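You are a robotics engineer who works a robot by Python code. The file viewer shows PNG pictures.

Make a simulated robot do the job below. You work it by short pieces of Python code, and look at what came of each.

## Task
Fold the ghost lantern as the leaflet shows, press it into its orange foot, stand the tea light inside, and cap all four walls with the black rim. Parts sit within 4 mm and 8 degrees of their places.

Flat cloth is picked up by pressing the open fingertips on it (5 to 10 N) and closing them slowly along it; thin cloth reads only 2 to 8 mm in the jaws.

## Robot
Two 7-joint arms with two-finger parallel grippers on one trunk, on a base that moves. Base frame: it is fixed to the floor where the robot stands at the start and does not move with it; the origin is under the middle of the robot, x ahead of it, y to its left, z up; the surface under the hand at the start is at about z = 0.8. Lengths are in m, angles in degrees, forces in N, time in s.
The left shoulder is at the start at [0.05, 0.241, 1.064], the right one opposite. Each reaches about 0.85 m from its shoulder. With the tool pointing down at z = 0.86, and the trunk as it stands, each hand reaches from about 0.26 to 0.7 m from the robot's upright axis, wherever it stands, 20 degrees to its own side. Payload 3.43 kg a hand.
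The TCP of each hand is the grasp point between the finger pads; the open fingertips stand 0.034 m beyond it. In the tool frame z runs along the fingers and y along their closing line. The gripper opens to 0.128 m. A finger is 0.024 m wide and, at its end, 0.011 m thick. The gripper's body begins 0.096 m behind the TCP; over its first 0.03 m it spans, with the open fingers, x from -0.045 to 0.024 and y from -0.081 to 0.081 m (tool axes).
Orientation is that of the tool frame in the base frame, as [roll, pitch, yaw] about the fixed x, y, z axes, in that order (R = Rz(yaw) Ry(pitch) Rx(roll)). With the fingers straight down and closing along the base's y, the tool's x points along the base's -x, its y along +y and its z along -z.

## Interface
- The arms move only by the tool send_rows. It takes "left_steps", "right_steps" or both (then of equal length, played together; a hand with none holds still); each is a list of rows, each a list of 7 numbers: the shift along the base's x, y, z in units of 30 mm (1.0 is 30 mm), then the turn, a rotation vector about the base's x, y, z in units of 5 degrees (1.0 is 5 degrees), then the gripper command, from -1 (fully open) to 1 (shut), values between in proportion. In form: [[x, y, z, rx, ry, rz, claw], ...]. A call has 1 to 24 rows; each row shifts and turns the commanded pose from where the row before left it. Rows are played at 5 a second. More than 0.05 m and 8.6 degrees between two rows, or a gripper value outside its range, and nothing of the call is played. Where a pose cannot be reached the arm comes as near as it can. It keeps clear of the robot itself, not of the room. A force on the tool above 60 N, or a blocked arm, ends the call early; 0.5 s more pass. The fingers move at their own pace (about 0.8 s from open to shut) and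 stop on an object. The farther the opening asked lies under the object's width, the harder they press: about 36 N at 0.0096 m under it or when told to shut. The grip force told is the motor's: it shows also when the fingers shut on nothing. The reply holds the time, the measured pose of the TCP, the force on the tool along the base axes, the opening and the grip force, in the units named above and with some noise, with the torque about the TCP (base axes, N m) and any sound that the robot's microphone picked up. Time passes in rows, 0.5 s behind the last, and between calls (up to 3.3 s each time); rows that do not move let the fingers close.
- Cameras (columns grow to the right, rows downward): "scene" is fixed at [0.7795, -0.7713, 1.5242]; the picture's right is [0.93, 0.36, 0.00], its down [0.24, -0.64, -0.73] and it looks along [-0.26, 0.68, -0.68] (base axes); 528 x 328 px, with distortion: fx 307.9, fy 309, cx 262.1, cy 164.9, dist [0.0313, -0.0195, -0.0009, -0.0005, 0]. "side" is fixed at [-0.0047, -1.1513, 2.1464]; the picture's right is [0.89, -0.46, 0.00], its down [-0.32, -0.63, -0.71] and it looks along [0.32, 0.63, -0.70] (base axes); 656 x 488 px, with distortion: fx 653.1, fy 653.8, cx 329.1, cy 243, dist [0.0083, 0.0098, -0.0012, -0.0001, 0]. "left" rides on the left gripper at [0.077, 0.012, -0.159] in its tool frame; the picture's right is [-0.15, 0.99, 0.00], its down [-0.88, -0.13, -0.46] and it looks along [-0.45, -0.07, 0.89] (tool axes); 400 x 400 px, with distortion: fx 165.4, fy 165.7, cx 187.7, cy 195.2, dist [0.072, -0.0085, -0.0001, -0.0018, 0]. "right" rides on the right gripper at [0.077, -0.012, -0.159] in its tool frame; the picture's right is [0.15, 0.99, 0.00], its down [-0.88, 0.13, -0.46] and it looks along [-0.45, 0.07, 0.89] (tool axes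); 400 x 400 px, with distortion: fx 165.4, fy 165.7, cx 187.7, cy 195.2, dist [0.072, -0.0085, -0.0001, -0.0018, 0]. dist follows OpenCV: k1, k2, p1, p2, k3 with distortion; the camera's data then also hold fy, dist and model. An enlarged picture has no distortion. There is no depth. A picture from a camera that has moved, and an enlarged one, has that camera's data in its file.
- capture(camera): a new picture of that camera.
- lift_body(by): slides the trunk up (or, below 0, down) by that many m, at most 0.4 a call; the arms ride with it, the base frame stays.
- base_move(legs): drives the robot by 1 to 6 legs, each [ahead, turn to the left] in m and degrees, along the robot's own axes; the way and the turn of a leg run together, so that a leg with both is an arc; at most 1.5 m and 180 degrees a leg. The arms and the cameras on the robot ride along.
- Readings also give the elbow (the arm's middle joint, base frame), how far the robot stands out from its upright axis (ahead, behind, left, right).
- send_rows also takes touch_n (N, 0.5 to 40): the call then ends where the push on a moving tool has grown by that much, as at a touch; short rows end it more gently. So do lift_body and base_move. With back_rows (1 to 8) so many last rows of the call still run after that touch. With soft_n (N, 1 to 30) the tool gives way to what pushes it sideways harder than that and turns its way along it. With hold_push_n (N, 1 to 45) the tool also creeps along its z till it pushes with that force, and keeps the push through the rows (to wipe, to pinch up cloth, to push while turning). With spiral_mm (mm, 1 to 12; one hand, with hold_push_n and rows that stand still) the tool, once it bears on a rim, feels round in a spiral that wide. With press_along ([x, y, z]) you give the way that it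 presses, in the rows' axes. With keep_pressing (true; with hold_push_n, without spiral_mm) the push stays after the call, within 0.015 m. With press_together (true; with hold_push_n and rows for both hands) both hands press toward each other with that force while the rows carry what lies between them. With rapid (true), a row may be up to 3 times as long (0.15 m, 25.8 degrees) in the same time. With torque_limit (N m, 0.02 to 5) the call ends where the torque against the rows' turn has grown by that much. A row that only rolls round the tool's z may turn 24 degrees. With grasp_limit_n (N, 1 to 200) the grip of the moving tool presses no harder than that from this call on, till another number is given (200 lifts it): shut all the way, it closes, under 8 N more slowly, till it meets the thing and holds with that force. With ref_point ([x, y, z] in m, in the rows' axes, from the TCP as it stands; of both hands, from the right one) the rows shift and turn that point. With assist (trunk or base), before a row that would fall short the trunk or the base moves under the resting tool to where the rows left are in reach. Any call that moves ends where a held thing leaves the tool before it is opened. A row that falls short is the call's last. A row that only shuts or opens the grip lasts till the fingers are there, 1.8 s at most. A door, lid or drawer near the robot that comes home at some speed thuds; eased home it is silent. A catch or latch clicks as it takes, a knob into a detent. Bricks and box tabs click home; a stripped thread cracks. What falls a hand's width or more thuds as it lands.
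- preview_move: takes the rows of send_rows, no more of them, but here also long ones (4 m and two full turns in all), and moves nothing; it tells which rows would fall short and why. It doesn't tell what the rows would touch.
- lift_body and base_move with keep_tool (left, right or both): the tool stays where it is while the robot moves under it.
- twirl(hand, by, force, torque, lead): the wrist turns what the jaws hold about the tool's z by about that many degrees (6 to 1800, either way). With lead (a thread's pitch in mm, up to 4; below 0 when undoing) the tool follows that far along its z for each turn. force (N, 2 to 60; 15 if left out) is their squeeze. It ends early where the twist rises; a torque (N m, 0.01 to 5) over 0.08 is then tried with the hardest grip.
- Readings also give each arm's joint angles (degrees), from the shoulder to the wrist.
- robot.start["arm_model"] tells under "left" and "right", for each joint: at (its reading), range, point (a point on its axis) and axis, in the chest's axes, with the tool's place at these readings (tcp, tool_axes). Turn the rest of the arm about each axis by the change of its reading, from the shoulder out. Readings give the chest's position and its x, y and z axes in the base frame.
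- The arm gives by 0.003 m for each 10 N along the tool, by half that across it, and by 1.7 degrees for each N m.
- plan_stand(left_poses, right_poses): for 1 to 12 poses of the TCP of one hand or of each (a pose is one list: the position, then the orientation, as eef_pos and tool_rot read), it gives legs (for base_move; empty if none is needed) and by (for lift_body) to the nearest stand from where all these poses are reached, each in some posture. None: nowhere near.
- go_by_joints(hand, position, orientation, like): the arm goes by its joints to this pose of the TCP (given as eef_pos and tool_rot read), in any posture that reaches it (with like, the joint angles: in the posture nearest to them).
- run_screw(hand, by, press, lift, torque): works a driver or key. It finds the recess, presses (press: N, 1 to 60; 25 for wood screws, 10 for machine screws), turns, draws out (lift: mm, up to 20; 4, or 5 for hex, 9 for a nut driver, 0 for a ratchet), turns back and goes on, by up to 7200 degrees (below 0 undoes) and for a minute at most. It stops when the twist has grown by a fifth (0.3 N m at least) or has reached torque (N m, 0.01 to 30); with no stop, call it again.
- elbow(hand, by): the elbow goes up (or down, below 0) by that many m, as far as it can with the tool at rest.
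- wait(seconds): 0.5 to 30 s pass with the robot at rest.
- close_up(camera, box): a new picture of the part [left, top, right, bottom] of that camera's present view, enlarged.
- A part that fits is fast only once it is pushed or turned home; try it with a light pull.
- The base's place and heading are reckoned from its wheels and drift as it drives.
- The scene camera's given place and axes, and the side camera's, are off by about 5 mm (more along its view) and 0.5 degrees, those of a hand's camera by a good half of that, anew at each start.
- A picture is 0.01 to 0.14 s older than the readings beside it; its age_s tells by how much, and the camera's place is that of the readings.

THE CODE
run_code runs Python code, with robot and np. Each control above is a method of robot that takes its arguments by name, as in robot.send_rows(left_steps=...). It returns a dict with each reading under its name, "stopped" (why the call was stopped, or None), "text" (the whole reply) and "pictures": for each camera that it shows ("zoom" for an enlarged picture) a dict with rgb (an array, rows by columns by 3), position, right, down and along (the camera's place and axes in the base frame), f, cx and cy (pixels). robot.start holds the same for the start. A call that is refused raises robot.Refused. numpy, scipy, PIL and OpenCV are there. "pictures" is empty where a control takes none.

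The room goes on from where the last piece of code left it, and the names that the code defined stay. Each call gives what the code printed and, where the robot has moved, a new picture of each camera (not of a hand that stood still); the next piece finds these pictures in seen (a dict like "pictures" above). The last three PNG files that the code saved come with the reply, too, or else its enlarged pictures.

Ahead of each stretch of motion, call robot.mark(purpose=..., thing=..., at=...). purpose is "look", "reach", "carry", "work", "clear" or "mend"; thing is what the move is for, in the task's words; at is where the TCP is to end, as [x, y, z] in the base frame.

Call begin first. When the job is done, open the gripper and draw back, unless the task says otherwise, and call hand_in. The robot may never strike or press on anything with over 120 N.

Request:
begin()

```text
The code runs in /workdir/runs/start0.
time_s: 0.0
left_eef_pos: [0.413, 0.1521, 1.0358]
left_tool_rot: [-179.9, 0.0, -179.9]
left_contact_force: [0.1, -0.8, 0.4]
left_wrist_torque: [0.01, 0.01, 0.01]
left_opening: 0.1279
left_finger_force: 0.0
left_joint angles: [104.9, 34.2, -70.3, 98.6, -72.0, 115.2, -109.2]
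left_elbow: [0.3035, 0.3989, 1.1412]
right_eef_pos: [0.3968, -0.1914, 1.1231]
right_tool_rot: [-180.0, 0.0, 179.8]
right_contact_force: [-0.2, 0.2, -0.5]
right_wrist_torque: [0.01, -0.01, 0.02]
right_opening: 0.1281
right_finger_force: 0.1
right_joint angles: [127.6, 38.2, -86.1, 90.6, -57.6, 115.2, -119.0]
right_elbow: [0.2515, -0.4115, 1.2225]
trunk travel left (down, up): [-0.235, 0.166]
robot x, y, heading: [-0.0001, -0.0005, -0.1]
stands out: [0.458, 0.28, 0.468, 0.481]
chest position: [0.0007, 0.0007, 1.0636]
chest axes: [[1.0, 0.0, 0.0], [0.0, 1.0, 0.0], [0.0, 0.0, 1.0]]
at 0 s; pictures: scene, right, left, side
```

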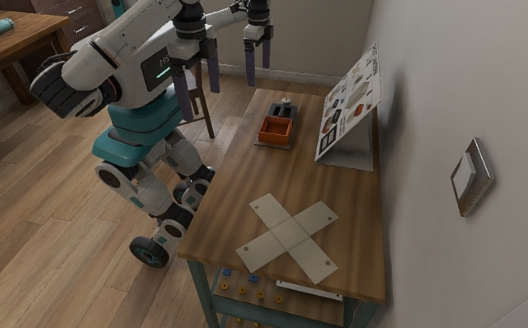

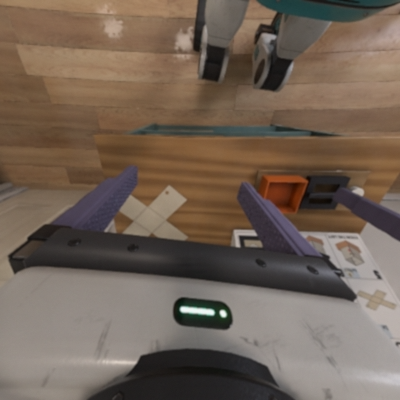

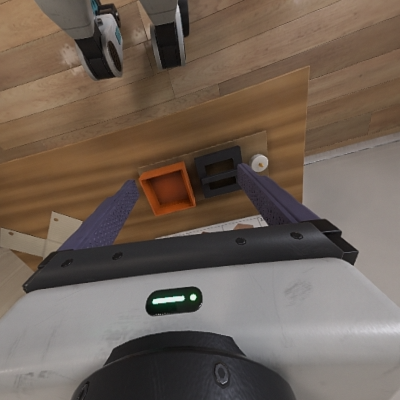

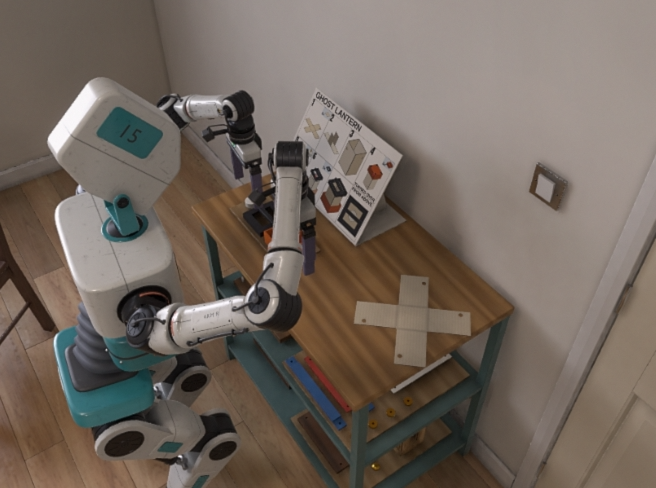

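```python
from PIL import Image
import cv2
def sv(p,name,scale=1):
    im=Image.fromarray(np.asarray(p['rgb'] if isinstance(p,dict) else p).astype(np.uint8))
    if scale!=1: im=im.resize((int(im.width*scale),int(im.height*scale)),Image.LANCZOS)
    im.save(name)
r=robot.close_up(camera='side',box=[280,80,420,250]); z=r['pictures']['zoom']; print(z['rgb'].shape, r['text']); sv(z,'leaf.png')
r=robot.close_up(camera='side',box=[340,260,490,380]); z=r['pictures']['zoom']; sv(z,'sheet.png')
r=robot.close_up(camera='scene',box=[240,85,320,160]); z=r['pictures']['zoom']; sv(z,'parts.png')
print(robot.start.keys()); print({k:v for k,v in z.items() if k!='rgb'})
```

```text
(489, 656, 3) 2.88 times; it has an f, cx and cy of its own
dict_keys(['stopped', 'text', 'time_s', 'left_eef_pos', 'left_tool_rot', 'left_contact_force', 'left_wrist_torque', 'left_opening', 'left_finger_force', 'left_joint angles', 'left_elbow', 'right_eef_pos', 'right_tool_rot', 'right_contact_force', 'right_wrist_torque', 'right_opening', 'right_finger_force', 'right_joint angles', 'right_elbow', 'trunk travel left (down, up)', 'robot x, y, heading', 'stands out', 'chest position', 'chest axes', 'pictures', 'arm_model'])
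{'position': array([ 0.7795, -0.7713,  1.5242]), 'right': array([0.9343, 0.3564, 0.    ]), 'down': array([ 0.2434, -0.638 , -0.7306]), 'along': array([-0.2604,  0.6826, -0.6828]), 'f': 1356.1, 'cx': 185.1, 'cy': 349.6, 'age_s': 0.041}
at 0 s; pictures: leaf.png, sheet.png, parts.png
```

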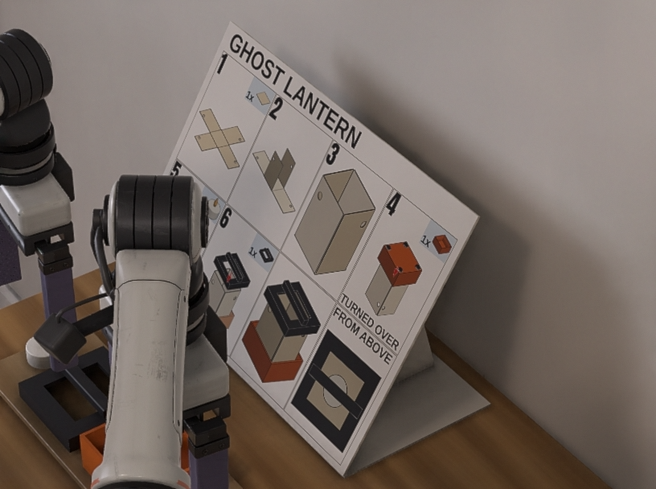

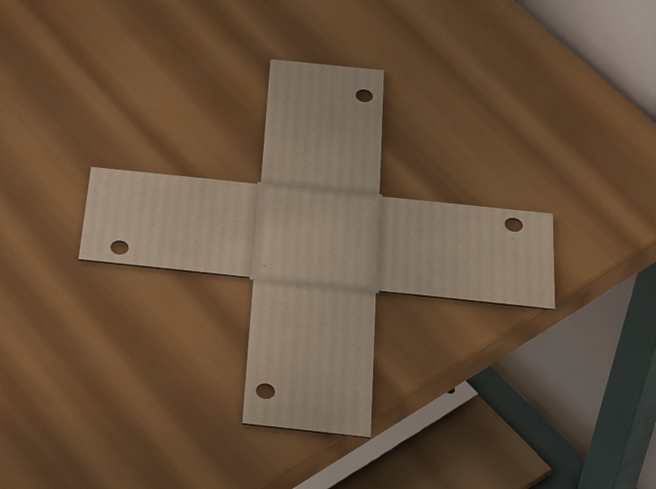

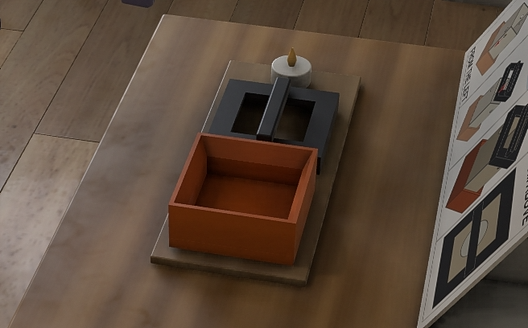

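```python
def cu(cam,box,name,scale=1):
    r=robot.close_up(camera=cam,box=box); z=r['pictures']['zoom']; sv(z,name,scale); return z
z=cu('side',[295,100,365,165],'a.png',1.5)
z=cu('side',[335,135,405,200],'b.png',1.5)
z=cu('side',[305,160,385,245],'c.png',1.5)
```

```text
at 0 s; pictures: a.png, b.png, c.png
```

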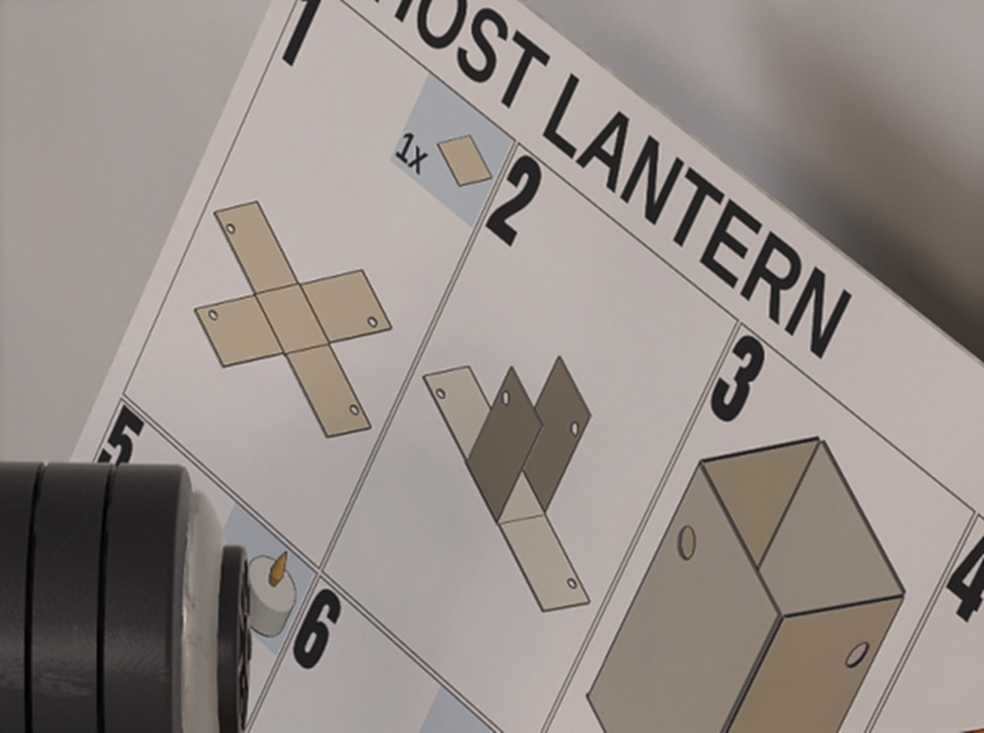

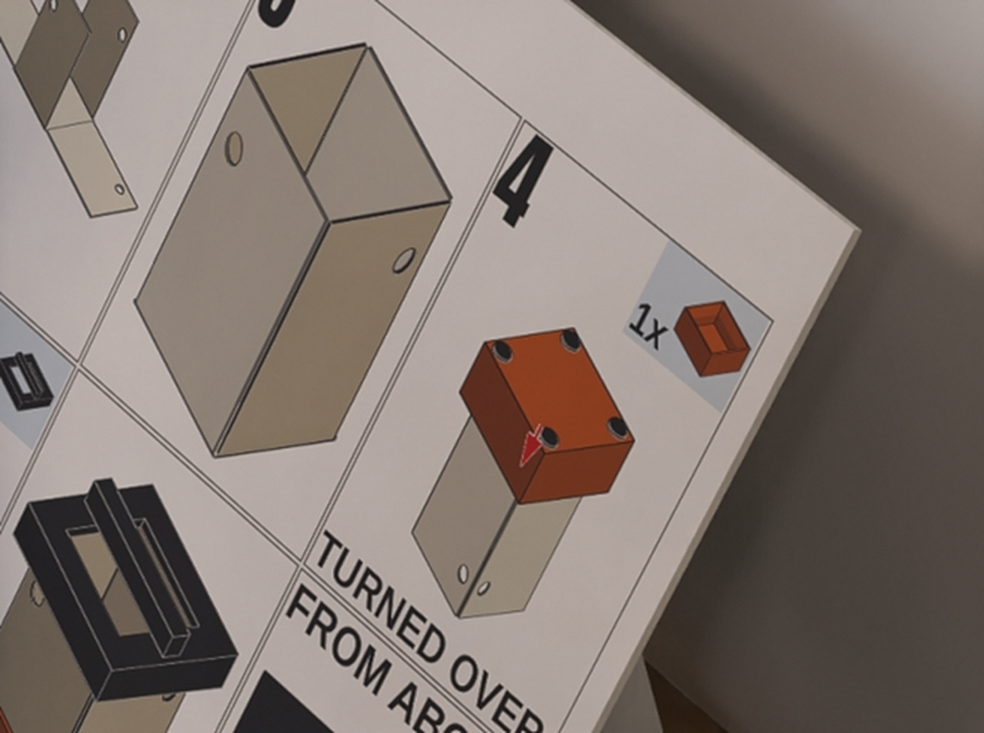

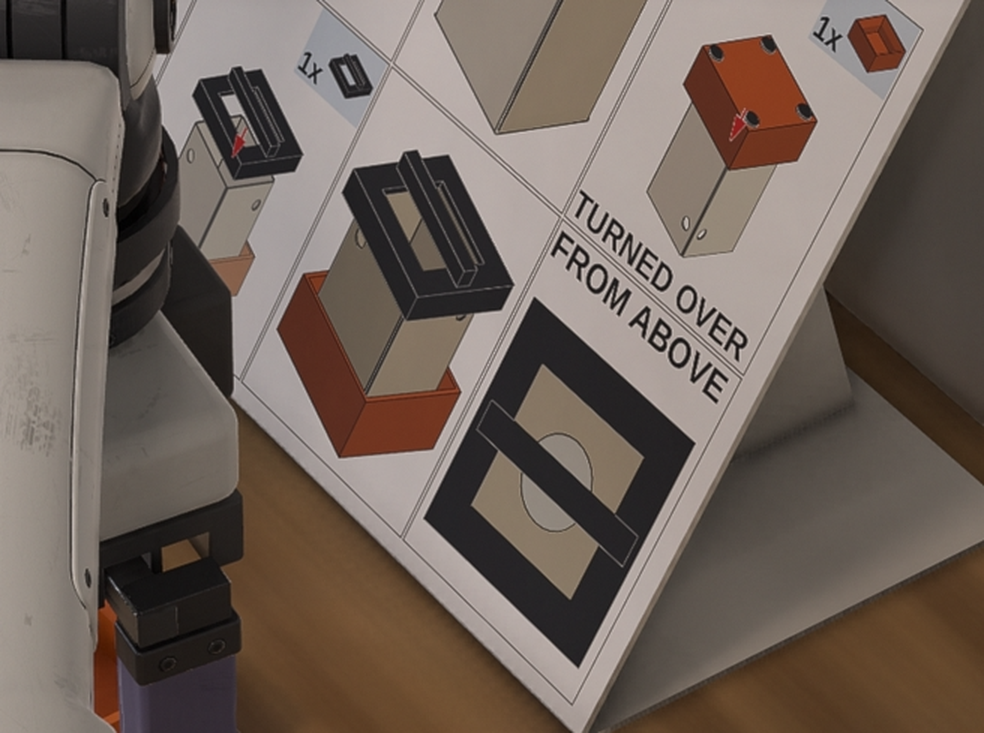

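```python
z=cu('scene',[305,40,395,170],'a.png',2)
z=cu('left',[125,115,285,235],'b.png',2)
z=cu('right',[250,150,380,250],'c.png',2)
```

```text
at 0 s; pictures: a.png, b.png, c.png
```

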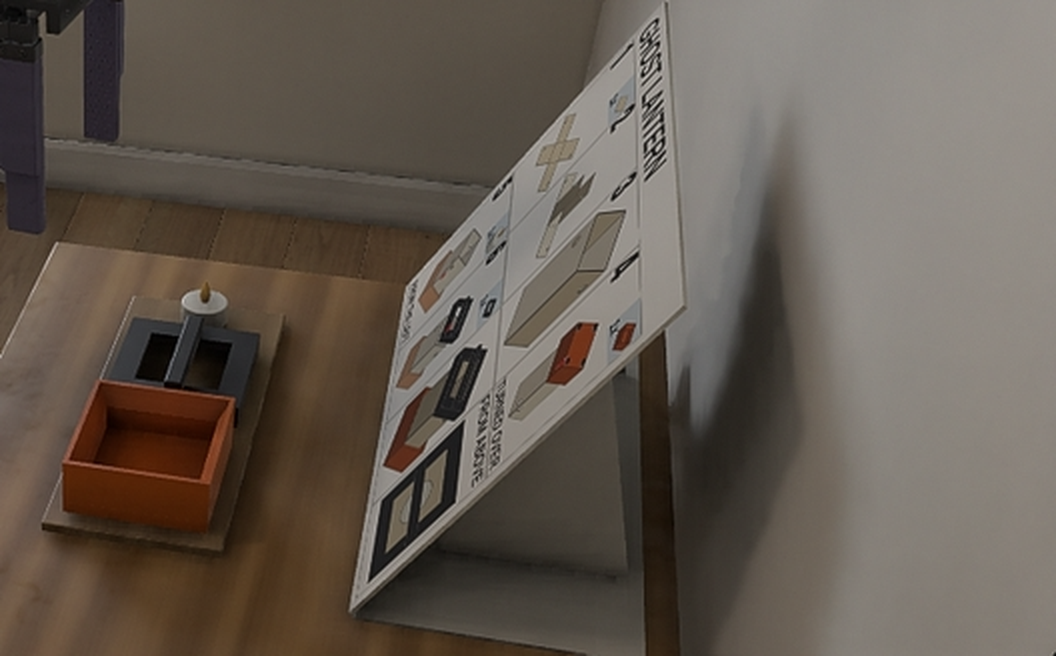

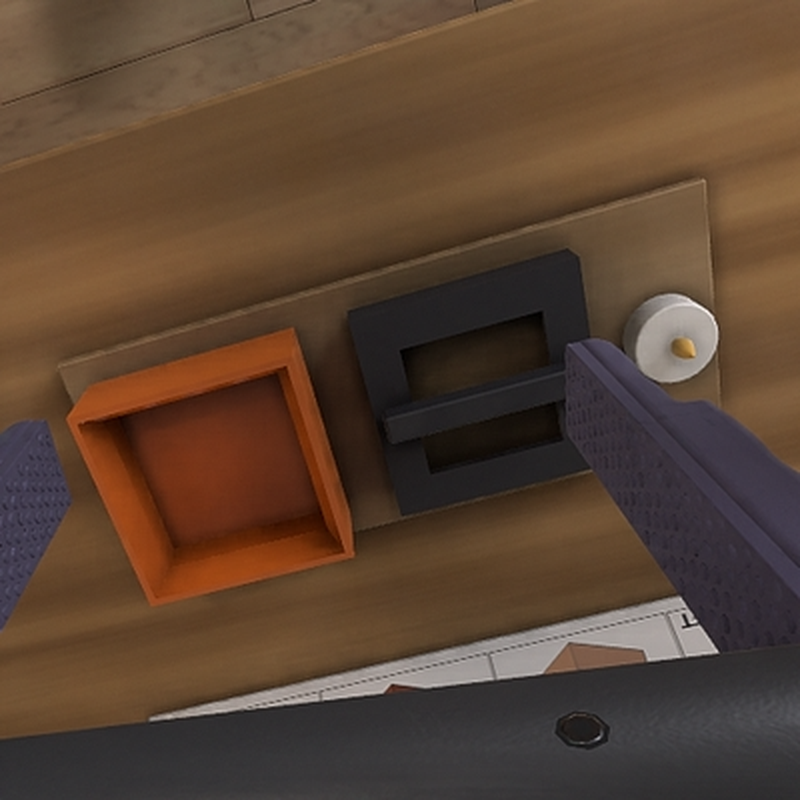

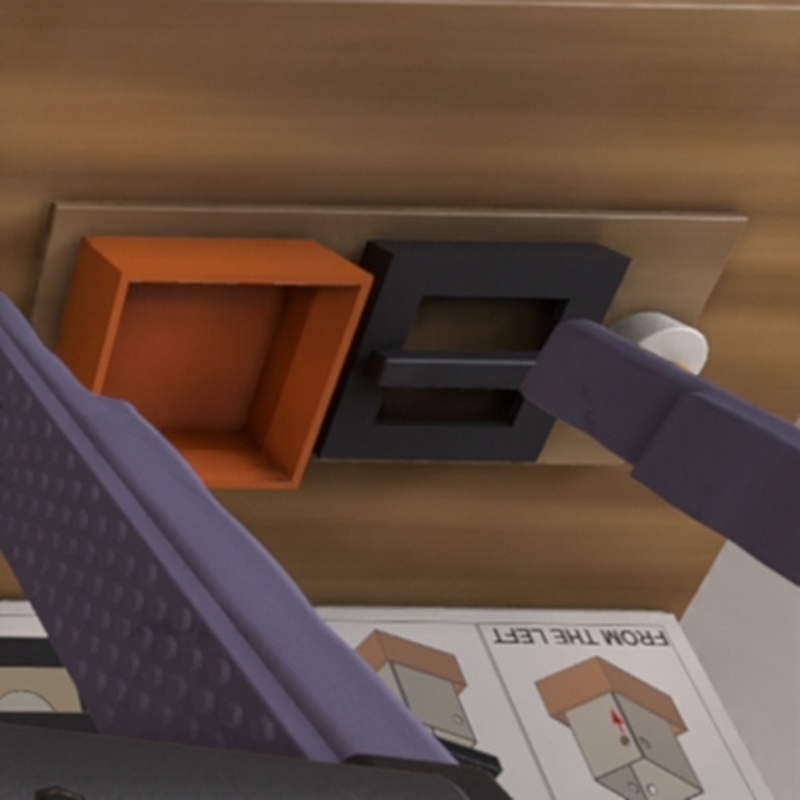

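```python
def ray(p,u,v):
    if 'dist' in p and p.get('dist') is not None:
        K=np.array([[p['f'],0,p['cx']],[0,p.get('fy',p['f']),p['cy']],[0,0,1.]])
        x,y=cv2.undistortPoints(np.array([[[u,v]]],float),K,np.array(p['dist'],float))[0,0]
    else:
        x=(u-p['cx'])/p['f']; y=(v-p['cy'])/p.get('fy',p['f'])
    d=np.array(p['along'])+x*np.array(p['right'])+y*np.array(p['down'])
    return np.array(p['position'],float), d/np.linalg.norm(d)
def onz(p,u,v,z):
    o,d=ray(p,u,v); return o+d*(z-o[2])/d[2]
def tri(*obs):
    A=np.zeros((3,3));b=np.zeros(3);rs=[]
    for p,u,v in obs:
        o,d=ray(p,u,v);M=np.eye(3)-np.outer(d,d);A+=M;b+=M@o;rs.append((o,M))
    X=np.linalg.solve(A,b)
    return X,[float(np.linalg.norm(M@(X-o))) for o,M in rs]
def proj(p,X):
    X=np.atleast_2d(np.array(X,float))-np.array(p['position'])
    c=np.stack([X@np.array(p['right']),X@np.array(p['down']),X@np.array(p['along'])],1)
    if 'dist' in p and p.get('dist') is not None:
        K=np.array([[p['f'],0,p['cx']],[0,p.get('fy',p['f']),p['cy']],[0,0,1.]])
        return cv2.projectPoints(c,np.zeros(3),np.zeros(3),K,np.array(p['dist'],float))[0][:,0]
    return np.stack([p['cx']+p['f']*c[:,0]/c[:,2],p['cy']+p.get('fy',p['f'])*c[:,1]/c[:,2]],1)
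np.set_printoptions(precision=4,suppress=True,linewidth=150)
S1=cu('scene',[225,185,350,292],'a.png',2)
S2=cu('side',[345,268,480,372],'b.png',2)
S3=cu('right',[105,170,200,250],'c.png',2)
for s in (S1,S2,S3): print(s['rgb'].shape,{k:v for k,v in s.items() if k!='rgb'})
print({k:v for k,v in robot.start['pictures']['scene'].items() if k!='rgb'})
print(robot.start['arm_model'])
```

```text
(328, 528, 3) {'position': array([ 0.7795, -0.7713,  1.5242]), 'right': array([0.9343, 0.3564, 0.    ]), 'down': array([ 0.2434, -0.638 , -0.7306]), 'along': array([-0.2604,  0.6826, -0.6828]), 'f': 951.7, 'cx': 185.7, 'cy': -61.9, 'age_s': 0.041}
(489, 656, 3) {'position': array([-0.0047, -1.1513,  2.1464]), 'right': array([ 0.8901, -0.4559,  0.    ]), 'down': array([-0.3205, -0.6259, -0.711 ]), 'along': array([ 0.3241,  0.6328, -0.7032]), 'f': 3071.5, 'cx': -64.3, 'cy': -117.6, 'age_s': 0.043}
(400, 400, 3) {'position': array([ 0.3209, -0.203 ,  1.2806]), 'right': array([-0.1443,  0.9895,  0.0012]), 'down': array([0.8811, 0.1279, 0.4554]), 'along': array([ 0.4505,  0.0668, -0.8902]), 'f': 708.3, 'cx': 347.2, 'cy': 137.4, 'age_s': 0.025}
{'position': array([ 0.7795, -0.7713,  1.5242]), 'right': array([0.9343, 0.3564, 0.    ]), 'down': array([ 0.2434, -0.638 , -0.7306]), 'along': array([-0.2604,  0.6826, -0.6828]), 'f': 307.9, 'cx': 262.1, 'cy': 164.9, 'fy': 309.0, 'dist': array([ 0.0313, -0.0195, -0.0009, -0.0005,  0.    ]), 'model': 'radial', 'age_s': 0.041}
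{'left': {'at': [104.95, 34.2, -70.25, 98.64, -71.97, 115.16, -109.25], 'range': [[-66.0, 170.0], [-23.0, 147.0], [-147.0, 147.0], [2.0, 144.0], [-164.0, 164.0], [-115.0, 115.0], [-172.0, 172.0]], 'point': [[0.05, 0.1767, 0.0], [0.05, 0.2411, 0.0], [0.1243, 0.2934, 0.0198], [0.3062, 0.3998, 0.0754], [0.352, 0.3266, 0.1218], [0.413, 0.1524, 0.2087], [0.413, 0.1524, 0.1537]], 'axis': [[0.0, -1.0, 0.0], [-0.2579, 0.0, 0.9662], [-0.7991, -0.5621, -0.2133], [0.4262, -0.2794, -0.8604], [-0.2991, 0.854, -0.4256], [0.9437, 0.3307, 0.0004], [-0.0005, 0.0003, 1.0]], 'slides': [False, False, False, False, False, False, False], 'tcp': [0.4131, 0.1523, -0.0273], 'tool_axes': [[-1.0, -0.0011, -0.0005], [-0.0011, 1.0, -0.0003], [0.0005, -0.0003, -1.0]]}, 'right': {'at': [127.6, 38.19, -86.08, 90.61, -57.62, 115.16, -119.01], 'range': [[-66.0, 170.0], [-23.0, 147.0], [-147.0, 147.0], [2.0, 144.0], [-164.0, 164.0], [-115.0, 115.0], [-172.0, 172.0]], 'point': [[0.05, -0.1768, 0.0], [0.05, -0.2412, 0.0], [0.1079, -0.2986, 0.0446], [0.252, -0.4171, 0.1573], [0.3068, -0.3534, 0.2078], [0.3966, -0.1921, 0.2946], [0.3966, -0.1921, 0.2396]], 'axis': [[0.0, -1.0, 0.0], [0.6102, 0.0, -0.7923], [0.6227, -0.6182, 0.4796], [-0.6422, -0.0537, 0.7647], [0.4404, 0.7907, 0.4254], [-0.8738, 0.4863, 0.0007], [-0.0005, 0.0005, -1.0]], 'slides': [False, False, False, False, False, False, False], 'tcp': [0.3965, -0.192, 0.0586], 'tool_axes': [[-1.0, 0.0015, 0.0005], [0.0015, 1.0, 0.0005], [-0.0005, 0.0005, -1.0]]}}
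at 0 s; pictures: a.png, b.png, c.png
```

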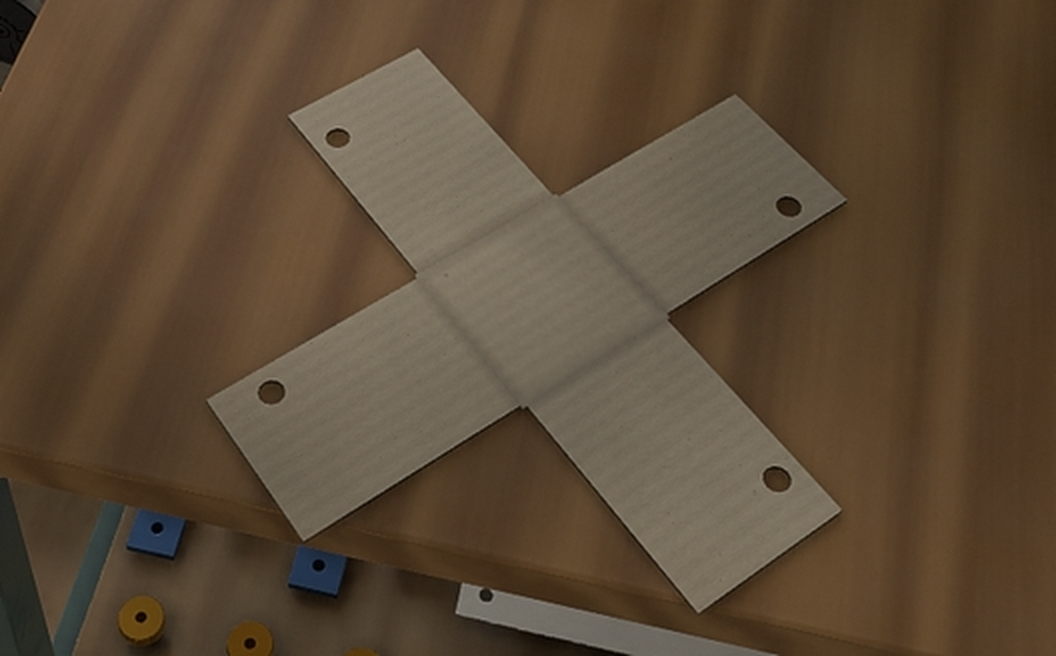

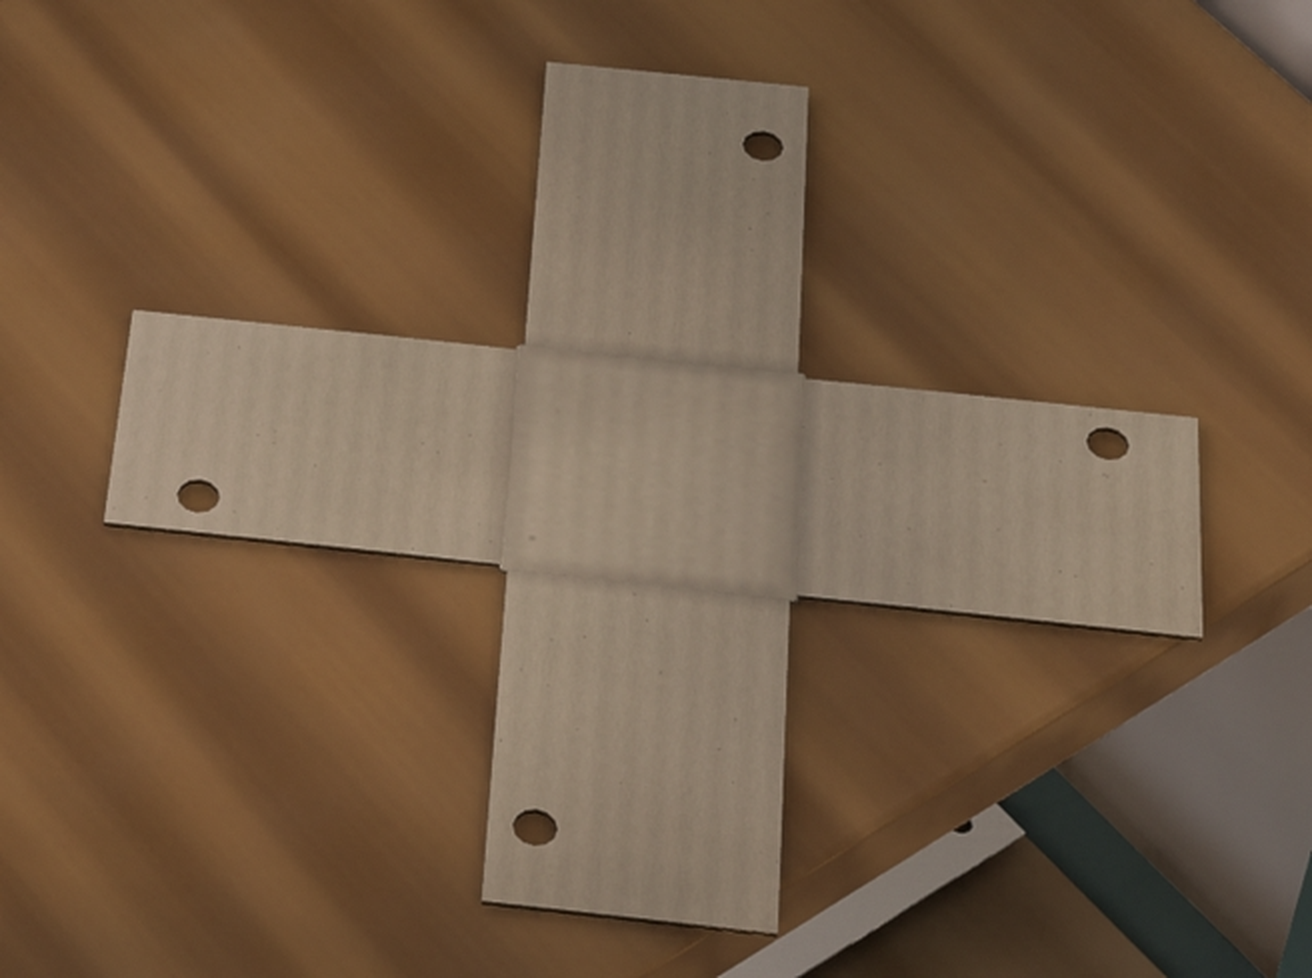

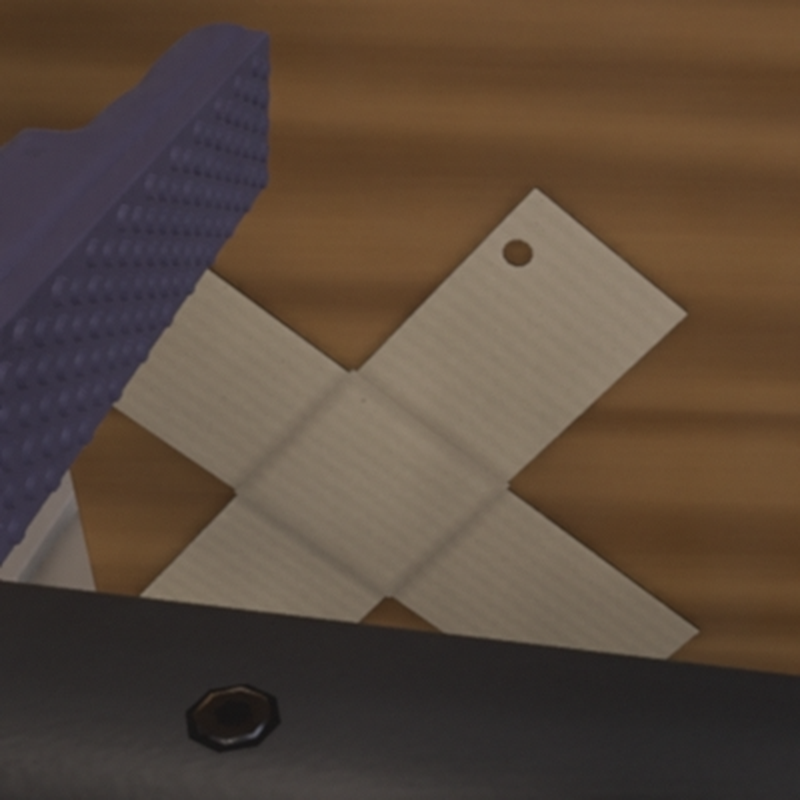

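```python
sc={'A1':(288,116),'A2':(417,48),'B1':(736,95),'B2':(847,201),'C1':(842,510),'C2':(699,611),'D1':(304,541),'D2':(207,401),'DA':(416,275),'AB':(556,194),'BC':(670,317),'CD':(524,407),'hA':(337.5,137),'hB':(789,206),'hC':(777,478),'hD':(271.5,391.5)}
sd={'A1':(104,521),'A2':(133,310),'B1':(547,62),'B2':(808,87),'C1':(1198,418),'C2':(1202,636),'D1':(778,933),'D2':(482,901),'DA':(501,568),'AB':(519,346),'BC':(805,375),'CD':(796,600),'hA':(198,495),'hB':(763,145),'hC':(1108,443),'hD':(535,827)}
rt={'A1':(536,187),'A2':(687,314),'B1':(699,631),'DA':(354,370),'AB':(510,487),'BC':(389,598),'CD':(235,491),'hA':(517,252.5)}
h=lambda t:((t[0]+.5)/2-.5,(t[1]+.5)/2-.5)
P={}
for k in sc:
    obs=[(S1,*h(sc[k])),(S2,*h(sd[k]))]
    X,e=tri(*obs);P[k]=X
    s=f"{k} {X} {np.round(e,4)} | {onz(S1,*h(sc[k]),0.802)[:2]} {onz(S2,*h(sd[k]),0.802)[:2]}"
    if k in rt: s+=f" {onz(S3,*h(rt[k]),0.802)[:2]} {tri(*obs,(S3,*h(rt[k])))[0]}"
    print(s)
for a,b in [('A1','A2'),('B1','B2'),('C1','C2'),('D1','D2'),('DA','AB'),('AB','BC'),('BC','CD'),('CD','DA'),('A1','DA'),('A2','AB'),('B1','AB'),('B2','BC'),('C1','BC'),('C2','CD'),('D1','CD'),('D2','DA')]:
    d=P[b]-P[a];print(a,b,np.linalg.norm(d).round(4),np.degrees(np.arctan2(d[1],d[0])).round(1))
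sp=robot.start['pictures']
for uv in [(178,254),(385,297),(256,89),(378,105)]: print('tab',onz(sp['scene'],*uv,0.8))
for uv in [(353,408),(514,308),(192,206)]: print('tab',onz(sp['side'],*uv,0.8))
T1=cu('scene',[250,92,305,152],'a.png',2)
T2=cu('left',[130,140,210,220],'b.png',2)
T3=cu('left',[190,125,275,210],'c.png',2)
```

```text
A1 [ 0.5322 -0.24    0.8159] [0.0041 0.0041] | [ 0.5269 -0.2243] [ 0.5365 -0.2355] [ 0.5354 -0.2302] [ 0.5326 -0.2329  0.808 ]
A2 [ 0.5754 -0.1785  0.8174] [0.0042 0.0042] | [ 0.5708 -0.16  ] [ 0.5805 -0.1724] [ 0.5801 -0.1677] [ 0.5759 -0.1711  0.8098]
B1 [ 0.7295 -0.1514  0.8175] [0.0036 0.0036] | [ 0.7289 -0.1329] [ 0.7362 -0.1443] [ 0.735  -0.1402] [ 0.7312 -0.1428  0.8079]
B2 [ 0.7915 -0.1957  0.8182] [0.0032 0.0032] | [ 0.7923 -0.1783] [ 0.7996 -0.188 ]
C1 [ 0.8185 -0.3497  0.8186] [0.0033 0.0033] | [ 0.8195 -0.3358] [ 0.8277 -0.3436]
C2 [ 0.7754 -0.4108  0.8173] [0.0037 0.0037] | [ 0.7751 -0.3987] [ 0.7836 -0.4066]
D1 [ 0.6223 -0.4375  0.815 ] [0.004 0.004] | [ 0.6187 -0.4269] [ 0.6279 -0.4352]
D2 [ 0.5599 -0.3935  0.814 ] [0.004 0.004] | [ 0.5554 -0.3825] [ 0.5643 -0.3913]
DA [ 0.6206 -0.3036  0.8157] [0.004 0.004] | [ 0.6172 -0.2896] [ 0.6258 -0.2996] [ 0.6237 -0.2936] [ 0.6217 -0.2958  0.8056]
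AB [ 0.6657 -0.2394  0.8169] [0.004 0.004] | [ 0.6633 -0.2231] [ 0.6716 -0.2341] [ 0.6707 -0.2282] [ 0.6673 -0.2308  0.8068]
BC [ 0.7314 -0.285   0.8166] [0.0038 0.0038] | [ 0.7305 -0.2704] [ 0.7381 -0.2801] [ 0.736  -0.2746] [ 0.7338 -0.2765  0.8054]
CD [ 0.6856 -0.3499  0.8163] [0.0039 0.0039] | [ 0.6834 -0.3367] [ 0.6919 -0.3459] [ 0.6889 -0.3399] [ 0.6875 -0.3419  0.8047]
hA [ 0.5594 -0.2442  0.8166] [0.0043 0.0043] | [ 0.5544 -0.2279] [ 0.5642 -0.2394] [ 0.5632 -0.2347] [ 0.5598 -0.2371  0.8086]
hB [ 0.7673 -0.2087  0.8186] [0.0035 0.0035] | [ 0.7674 -0.1909] [ 0.7752 -0.2013]
hC [ 0.7913 -0.3452  0.8184] [0.0035 0.0035] | [ 0.7916 -0.3311] [ 0.8    -0.3394]
hD [ 0.5838 -0.3806  0.8154] [0.0041 0.0041] | [ 0.5795 -0.3683] [ 0.589  -0.3776]
A1 A2 0.0752 54.9
B1 B2 0.0762 -35.6
C1 C2 0.0748 -125.2
D1 D2 0.0764 144.8
DA AB 0.0784 54.9
AB BC 0.08 -34.8
BC CD 0.0794 -125.2
CD DA 0.0798 144.5
A1 DA 0.1088 -35.7
A2 AB 0.1089 -34.0
B1 AB 0.1087 -125.9
B2 BC 0.1077 -123.9
C1 BC 0.1085 143.4
C2 CD 0.1085 145.9
D1 CD 0.1081 54.2
D2 DA 0.1085 56.0
tab [ 0.4189 -0.4449  0.8   ]
tab [ 0.9351 -0.3681  0.8   ]
tab [0.2929 0.4245 0.8   ]
tab [0.8366 0.4835 0.8   ]
tab [ 0.4159 -0.4525  0.8   ]
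tab [ 0.9419 -0.3832  0.8   ]
tab [0.311  0.3998 0.8   ]
at 0 s; pictures: a.png, b.png, c.png
```

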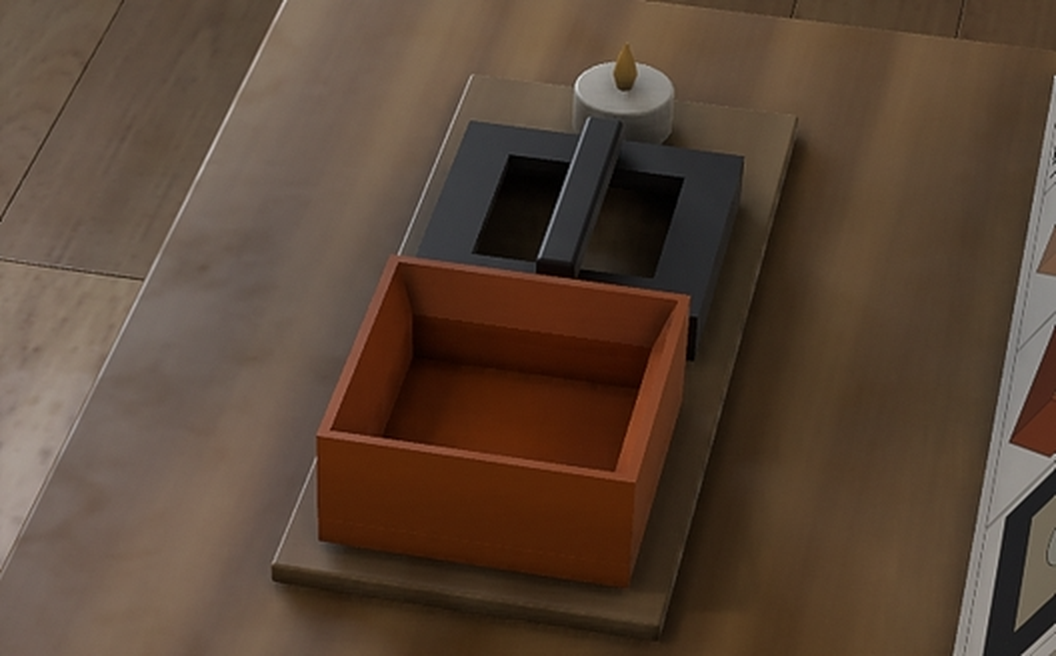

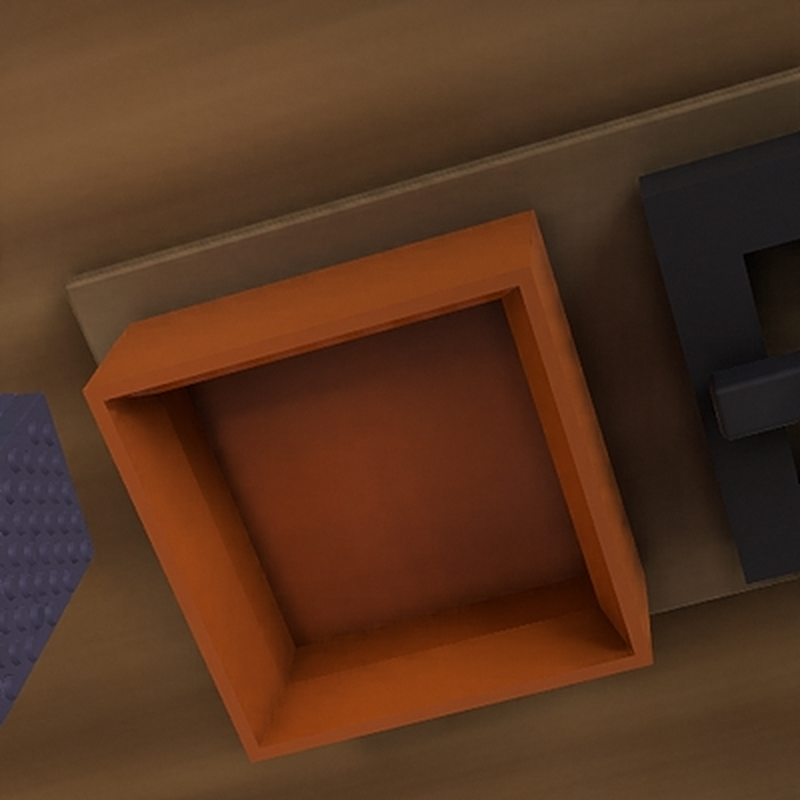

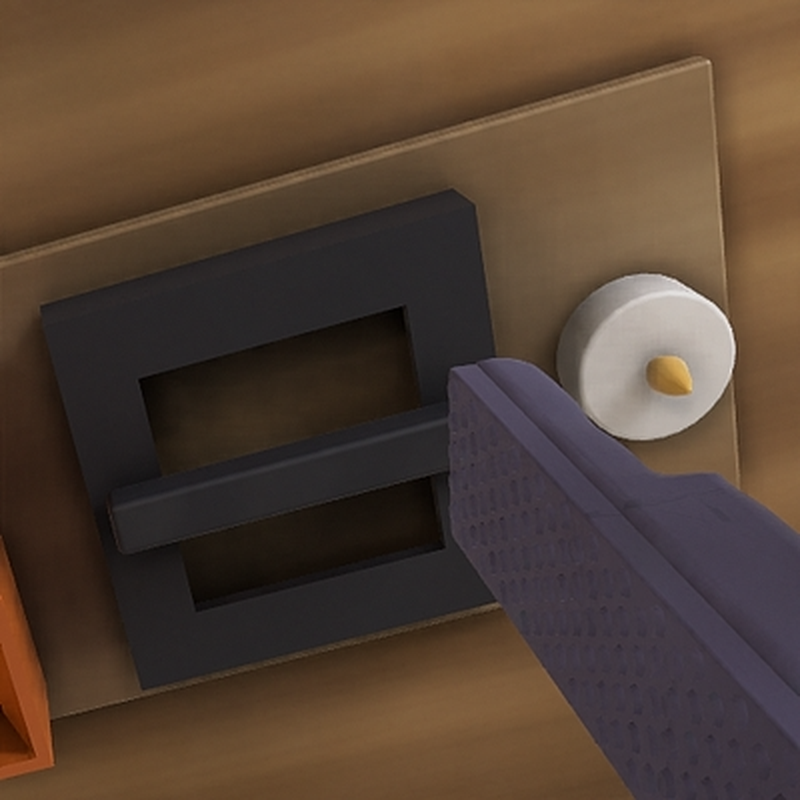

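```python
T4=cu('right',[252,160,332,225],'a.png',2)
T5=cu('side',[225,185,305,260],'b.png',2)
T6=cu('left',[0,195,100,295],'c.png',2)
```

```text
at 0 s; pictures: a.png, b.png, c.png
```

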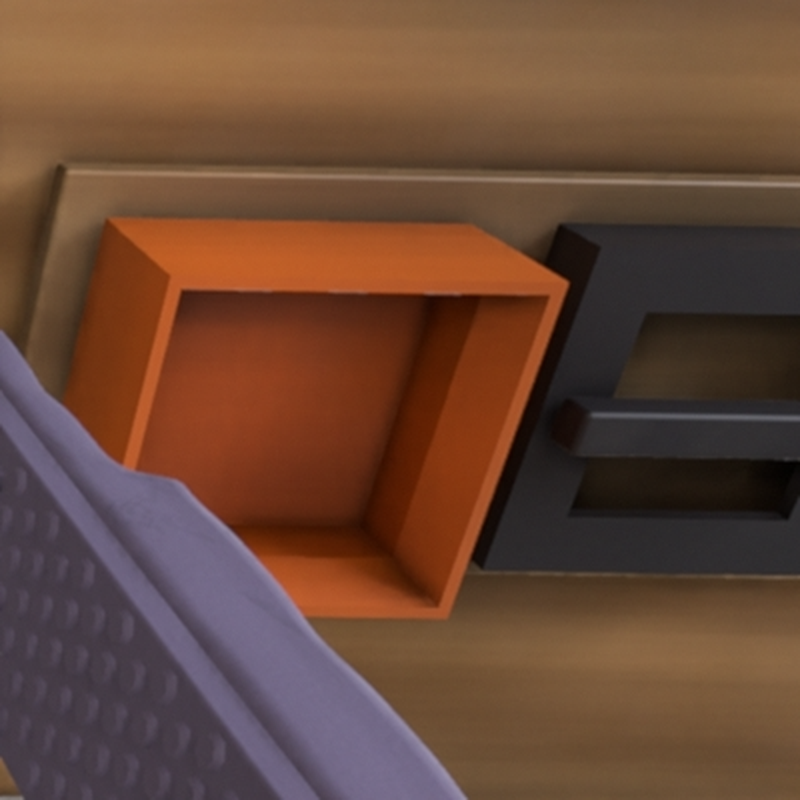

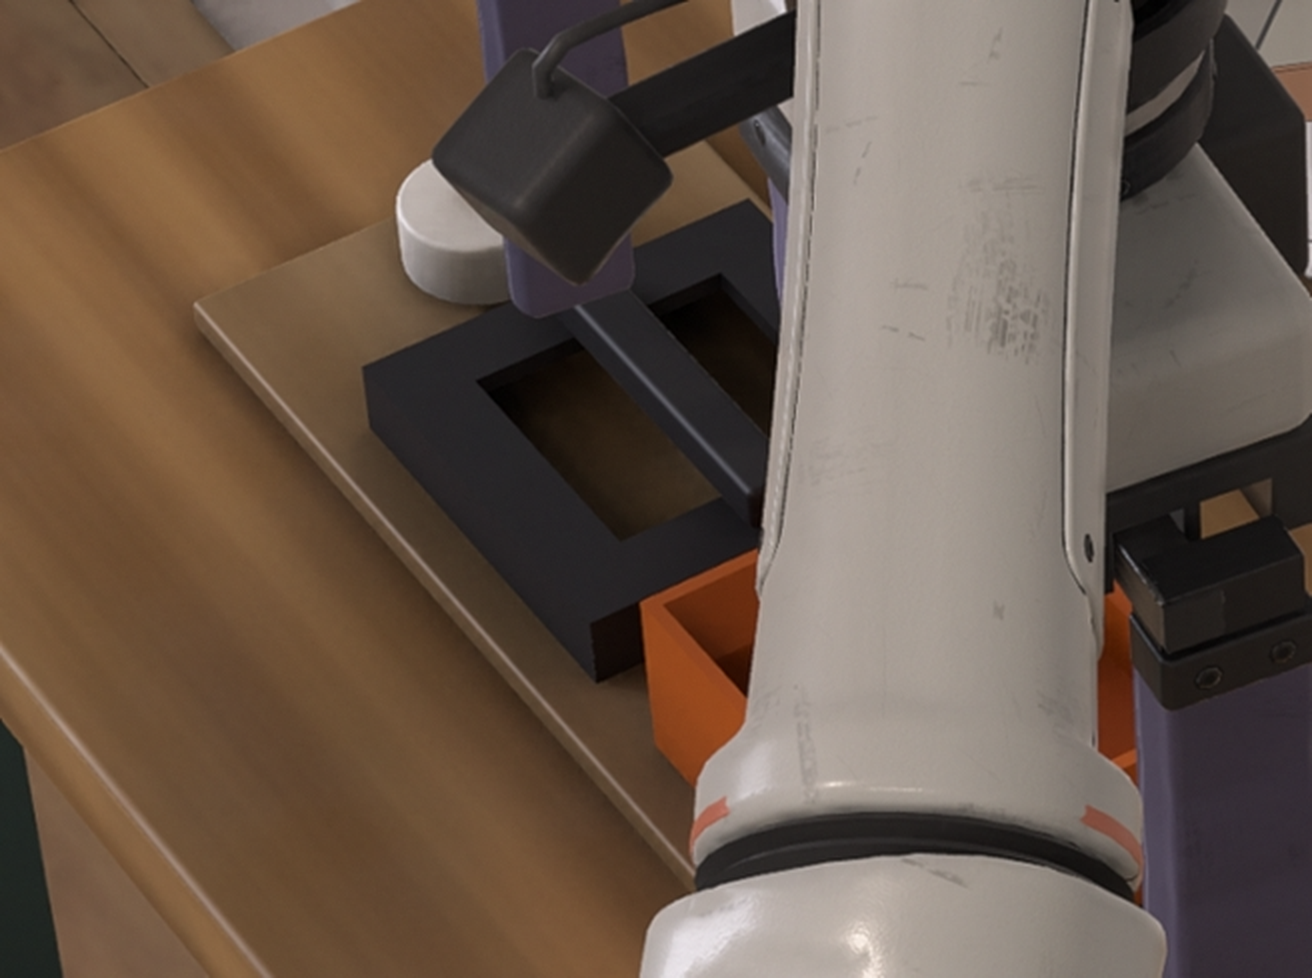

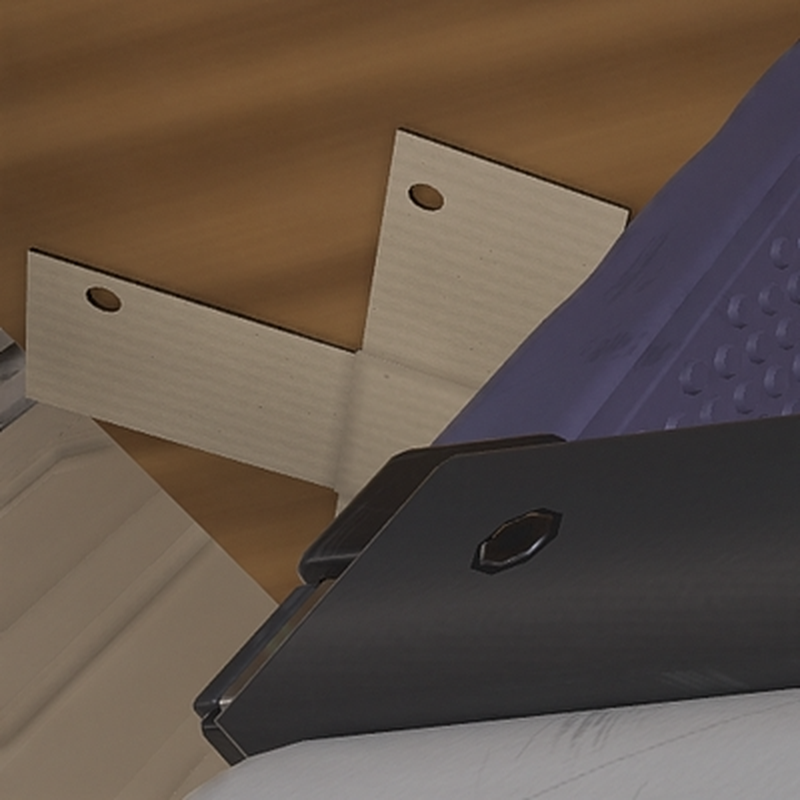

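```python
from scipy.optimize import least_squares
from scipy.spatial.transform import Rotation as Rot
OBS=[]
def add(cam,p,d):
    for k,v in d.items(): OBS.append((cam,p,k,h(v)))
add('scene',S1,sc);add('side',S2,sd);add('right',S3,rt)
add('scene',T1,dict(fNR=(317,434),fFR=(635,484),fFL=(690,296),fNL=(391,255),iNR=(331,430),iFL=(678,301),iNL=(400,262),bNR=(320,540),boNR=(273,565),boNL=(472,75),rNL=(471,122),rFL=(744,156),rFR=(697,318),qNL=(509,155),qFL=(684,178),qFR=(654,277),qNR=(472,254),tip=(627,43)))
add('left',T2,dict(fNR=(84,390),fNL=(530,268),fFL=(653,663),fFR=(252,761),iNR=(105,402),iNL=(520,287),iFL=(636,654),bNR=(130,325),bNL=(533,210),boNR=(68,288),flFL=(586,578),fuFL=(600,606),rFR=(748,582),qNR=(744,254)))
add('left',T3,dict(rNR=(42,320),rNL=(474,206),qNL=(407,306),qFL=(445,548),qFR=(196,610),boNL=(710,62),tip=(690,391)))
add('right',T4,dict(fNR=(170,275),fNL=(569,282),fFL=(448,618),iNR=(181,290),iNL=(551,296),iFL=(439,606),bNR=(109,218),bNL=(472,226),flFL=(364,526),fuFL=(395,558),boNR=(64,168),rNR=(600,246),rFR=(484,568),qNR=(646,313),qFR=(569,517),qFL=(787,519),rbNR=(559,225)))
add('side',T5,dict(fNL=(641,602),iNL=(661,604),rNL=(364,368),rNR=(592,622),rFL=(748,199),qNL=(476,381),qNR=(621,541),qFL=(722,273),rbNR=(597,682),boNL=(197,303)))
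add('left',T6,dict(A1=(398,129),A2=(628,211),hA=(426,197),D2=(31,250),hD=(103,299),D1=(26,398),DA=(359,351),CD=(336,491)))
cams=['scene','side','left','right']; names=sorted({o[2] for o in OBS})
def corr(p,c):
    q=dict(p);R=Rot.from_rotvec(c[3:6]).as_matrix()
    q['position']=np.array(p['position'])+c[:3]
    for k in('right','down','along'): q[k]=R@np.array(p[k])
    return q
X0=np.array([tri(*[(o[1],*o[3]) for o in OBS if o[2]==n])[0] for n in names])
def res(x):
    C=x[:24].reshape(4,6);X=x[24:].reshape(-1,3);r=[]
    for cam,p,k,uv in OBS:
        q=corr(p,C[cams.index(cam)]); r+=list((proj(q,X[names.index(k)])[0]-uv)/0.7)
    for i,c in enumerate(cams):
        s=1 if i<2 else .55
        r+=list(C[i,:3]/(0.004*s))+list(C[i,3:]/(np.radians(.35)*s))
    zs=np.array([X[names.index(k),2] for k in sc]); r+=list((zs-zs.mean())/0.0005)
    zs=np.array([X[names.index(k),2] for k in ['fNR','fFR','fFL','fNL']]); r+=list((zs-zs.mean())/0.0003)
    return np.array(r)
sol=least_squares(res,np.r_[np.zeros(24),X0.ravel()],x_scale=0.001,loss='soft_l1')
CC=dict(zip(cams,sol.x[:24].reshape(4,6)));PX=dict(zip(names,sol.x[24:].reshape(-1,3)))
print(np.sqrt(np.mean(sol.fun**2)))
for c in cams: print(c,CC[c][:3],np.degrees(CC[c][3:]))
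for n in names: print(n,PX[n])
def dd(a,b):
    d=PX[b]-PX[a];print(a,b,np.linalg.norm(d).round(4),np.degrees(np.arctan2(d[1],d[0])).round(1))
for a,b in [('A1','A2'),('B1','B2'),('C1','C2'),('D1','D2'),('DA','AB'),('AB','BC'),('BC','CD'),('CD','DA'),('A1','DA'),('B1','AB'),('A1','C2'),('B1','D2'),('fNR','fFR'),('fNL','fFL'),('fNR','fNL'),('fFR','fFL'),('iNR','iNL'),('iNL','iFL'),('rNR','rFR'),('rNL','rFL'),('rNR','rNL'),('qNR','qFR'),('qNR','qNL')]: dd(a,b)
```

```text
0.5714680920108891
scene [ 0.0027  0.0022 -0.0012] [-0.7483 -0.3335  0.1747]
side [-0.0003 -0.0009 -0.0028] [ 0.0158  0.1089 -0.0265]
left [0.0011 0.0016 0.001 ] [ 0.172  -0.1913 -0.2351]
right [-0.0022 -0.0025  0.0002] [-0.4153  0.1206  0.0702]
A1 [ 0.5341 -0.2362  0.7982]
A2 [ 0.5781 -0.1732  0.7984]
AB [ 0.6695 -0.2344  0.7981]
B1 [ 0.7339 -0.1452  0.7982]
B2 [ 0.7971 -0.189   0.7982]
BC [ 0.7359 -0.2807  0.7981]
C1 [ 0.825  -0.3446  0.7983]
C2 [ 0.7809 -0.4074  0.7983]
CD [ 0.6894 -0.3465  0.7981]
D1 [ 0.6253 -0.4361  0.7986]
D2 [ 0.5621 -0.3918  0.798 ]
DA [ 0.6235 -0.3001  0.7981]
bNL [0.4448 0.1399 0.8066]
bNR [0.4582 0.0373 0.8065]
boNL [0.4078 0.3297 0.8026]
boNR [0.4476 0.0231 0.8023]
fFL [0.5477 0.1537 0.8499]
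fFR [0.5611 0.0504 0.8497]
fNL [0.4447 0.1401 0.8498]
fNR [0.458  0.037  0.8498]
flFL [0.5366 0.1389 0.8218]
fuFL [0.5384 0.1422 0.8349]
hA [ 0.5616 -0.2404  0.7985]
hB [ 0.7726 -0.2022  0.7983]
hC [ 0.7973 -0.3404  0.7983]
hD [ 0.5863 -0.3786  0.7986]
iFL [0.5446 0.1498 0.8496]
iNL [0.4488 0.1373 0.8498]
iNR [0.4615 0.0409 0.8501]
qFL [0.5145 0.261  0.8227]
qFR [0.5228 0.196  0.8234]
qNL [0.4494 0.2529 0.8224]
qNR [0.4579 0.1877 0.8226]
rFL [0.5308 0.283  0.8224]
rFR [0.5441 0.1798 0.8223]
rNL [0.4282 0.2692 0.822 ]
rNR [0.4413 0.1658 0.8227]
rbNR [0.4418 0.1666 0.8035]
tip [0.4743 0.3139 0.8406]
A1 A2 0.0768 55.1
B1 B2 0.0769 -34.7
C1 C2 0.0767 -125.1
D1 D2 0.0771 145.0
DA AB 0.0802 55.0
AB BC 0.0809 -34.9
BC CD 0.0806 -125.2
CD DA 0.0806 144.9
A1 DA 0.1099 -35.6
B1 AB 0.11 -125.8
A1 C2 0.3004 -34.7
B1 D2 0.3005 -124.9
fNR fFR 0.104 7.4
fNL fFL 0.1039 7.5
fNR fNL 0.104 97.3
fFR fFL 0.1042 97.4
iNR iNL 0.0972 97.5
iNL iFL 0.0966 7.4
rNR rFR 0.1038 7.8
rNL rFL 0.1035 7.6
rNR rNL 0.1042 97.2
qNR qFR 0.0654 7.3
qNR qNL 0.0658 97.4
at 0 s; pictures: none, as the robot has not moved
```

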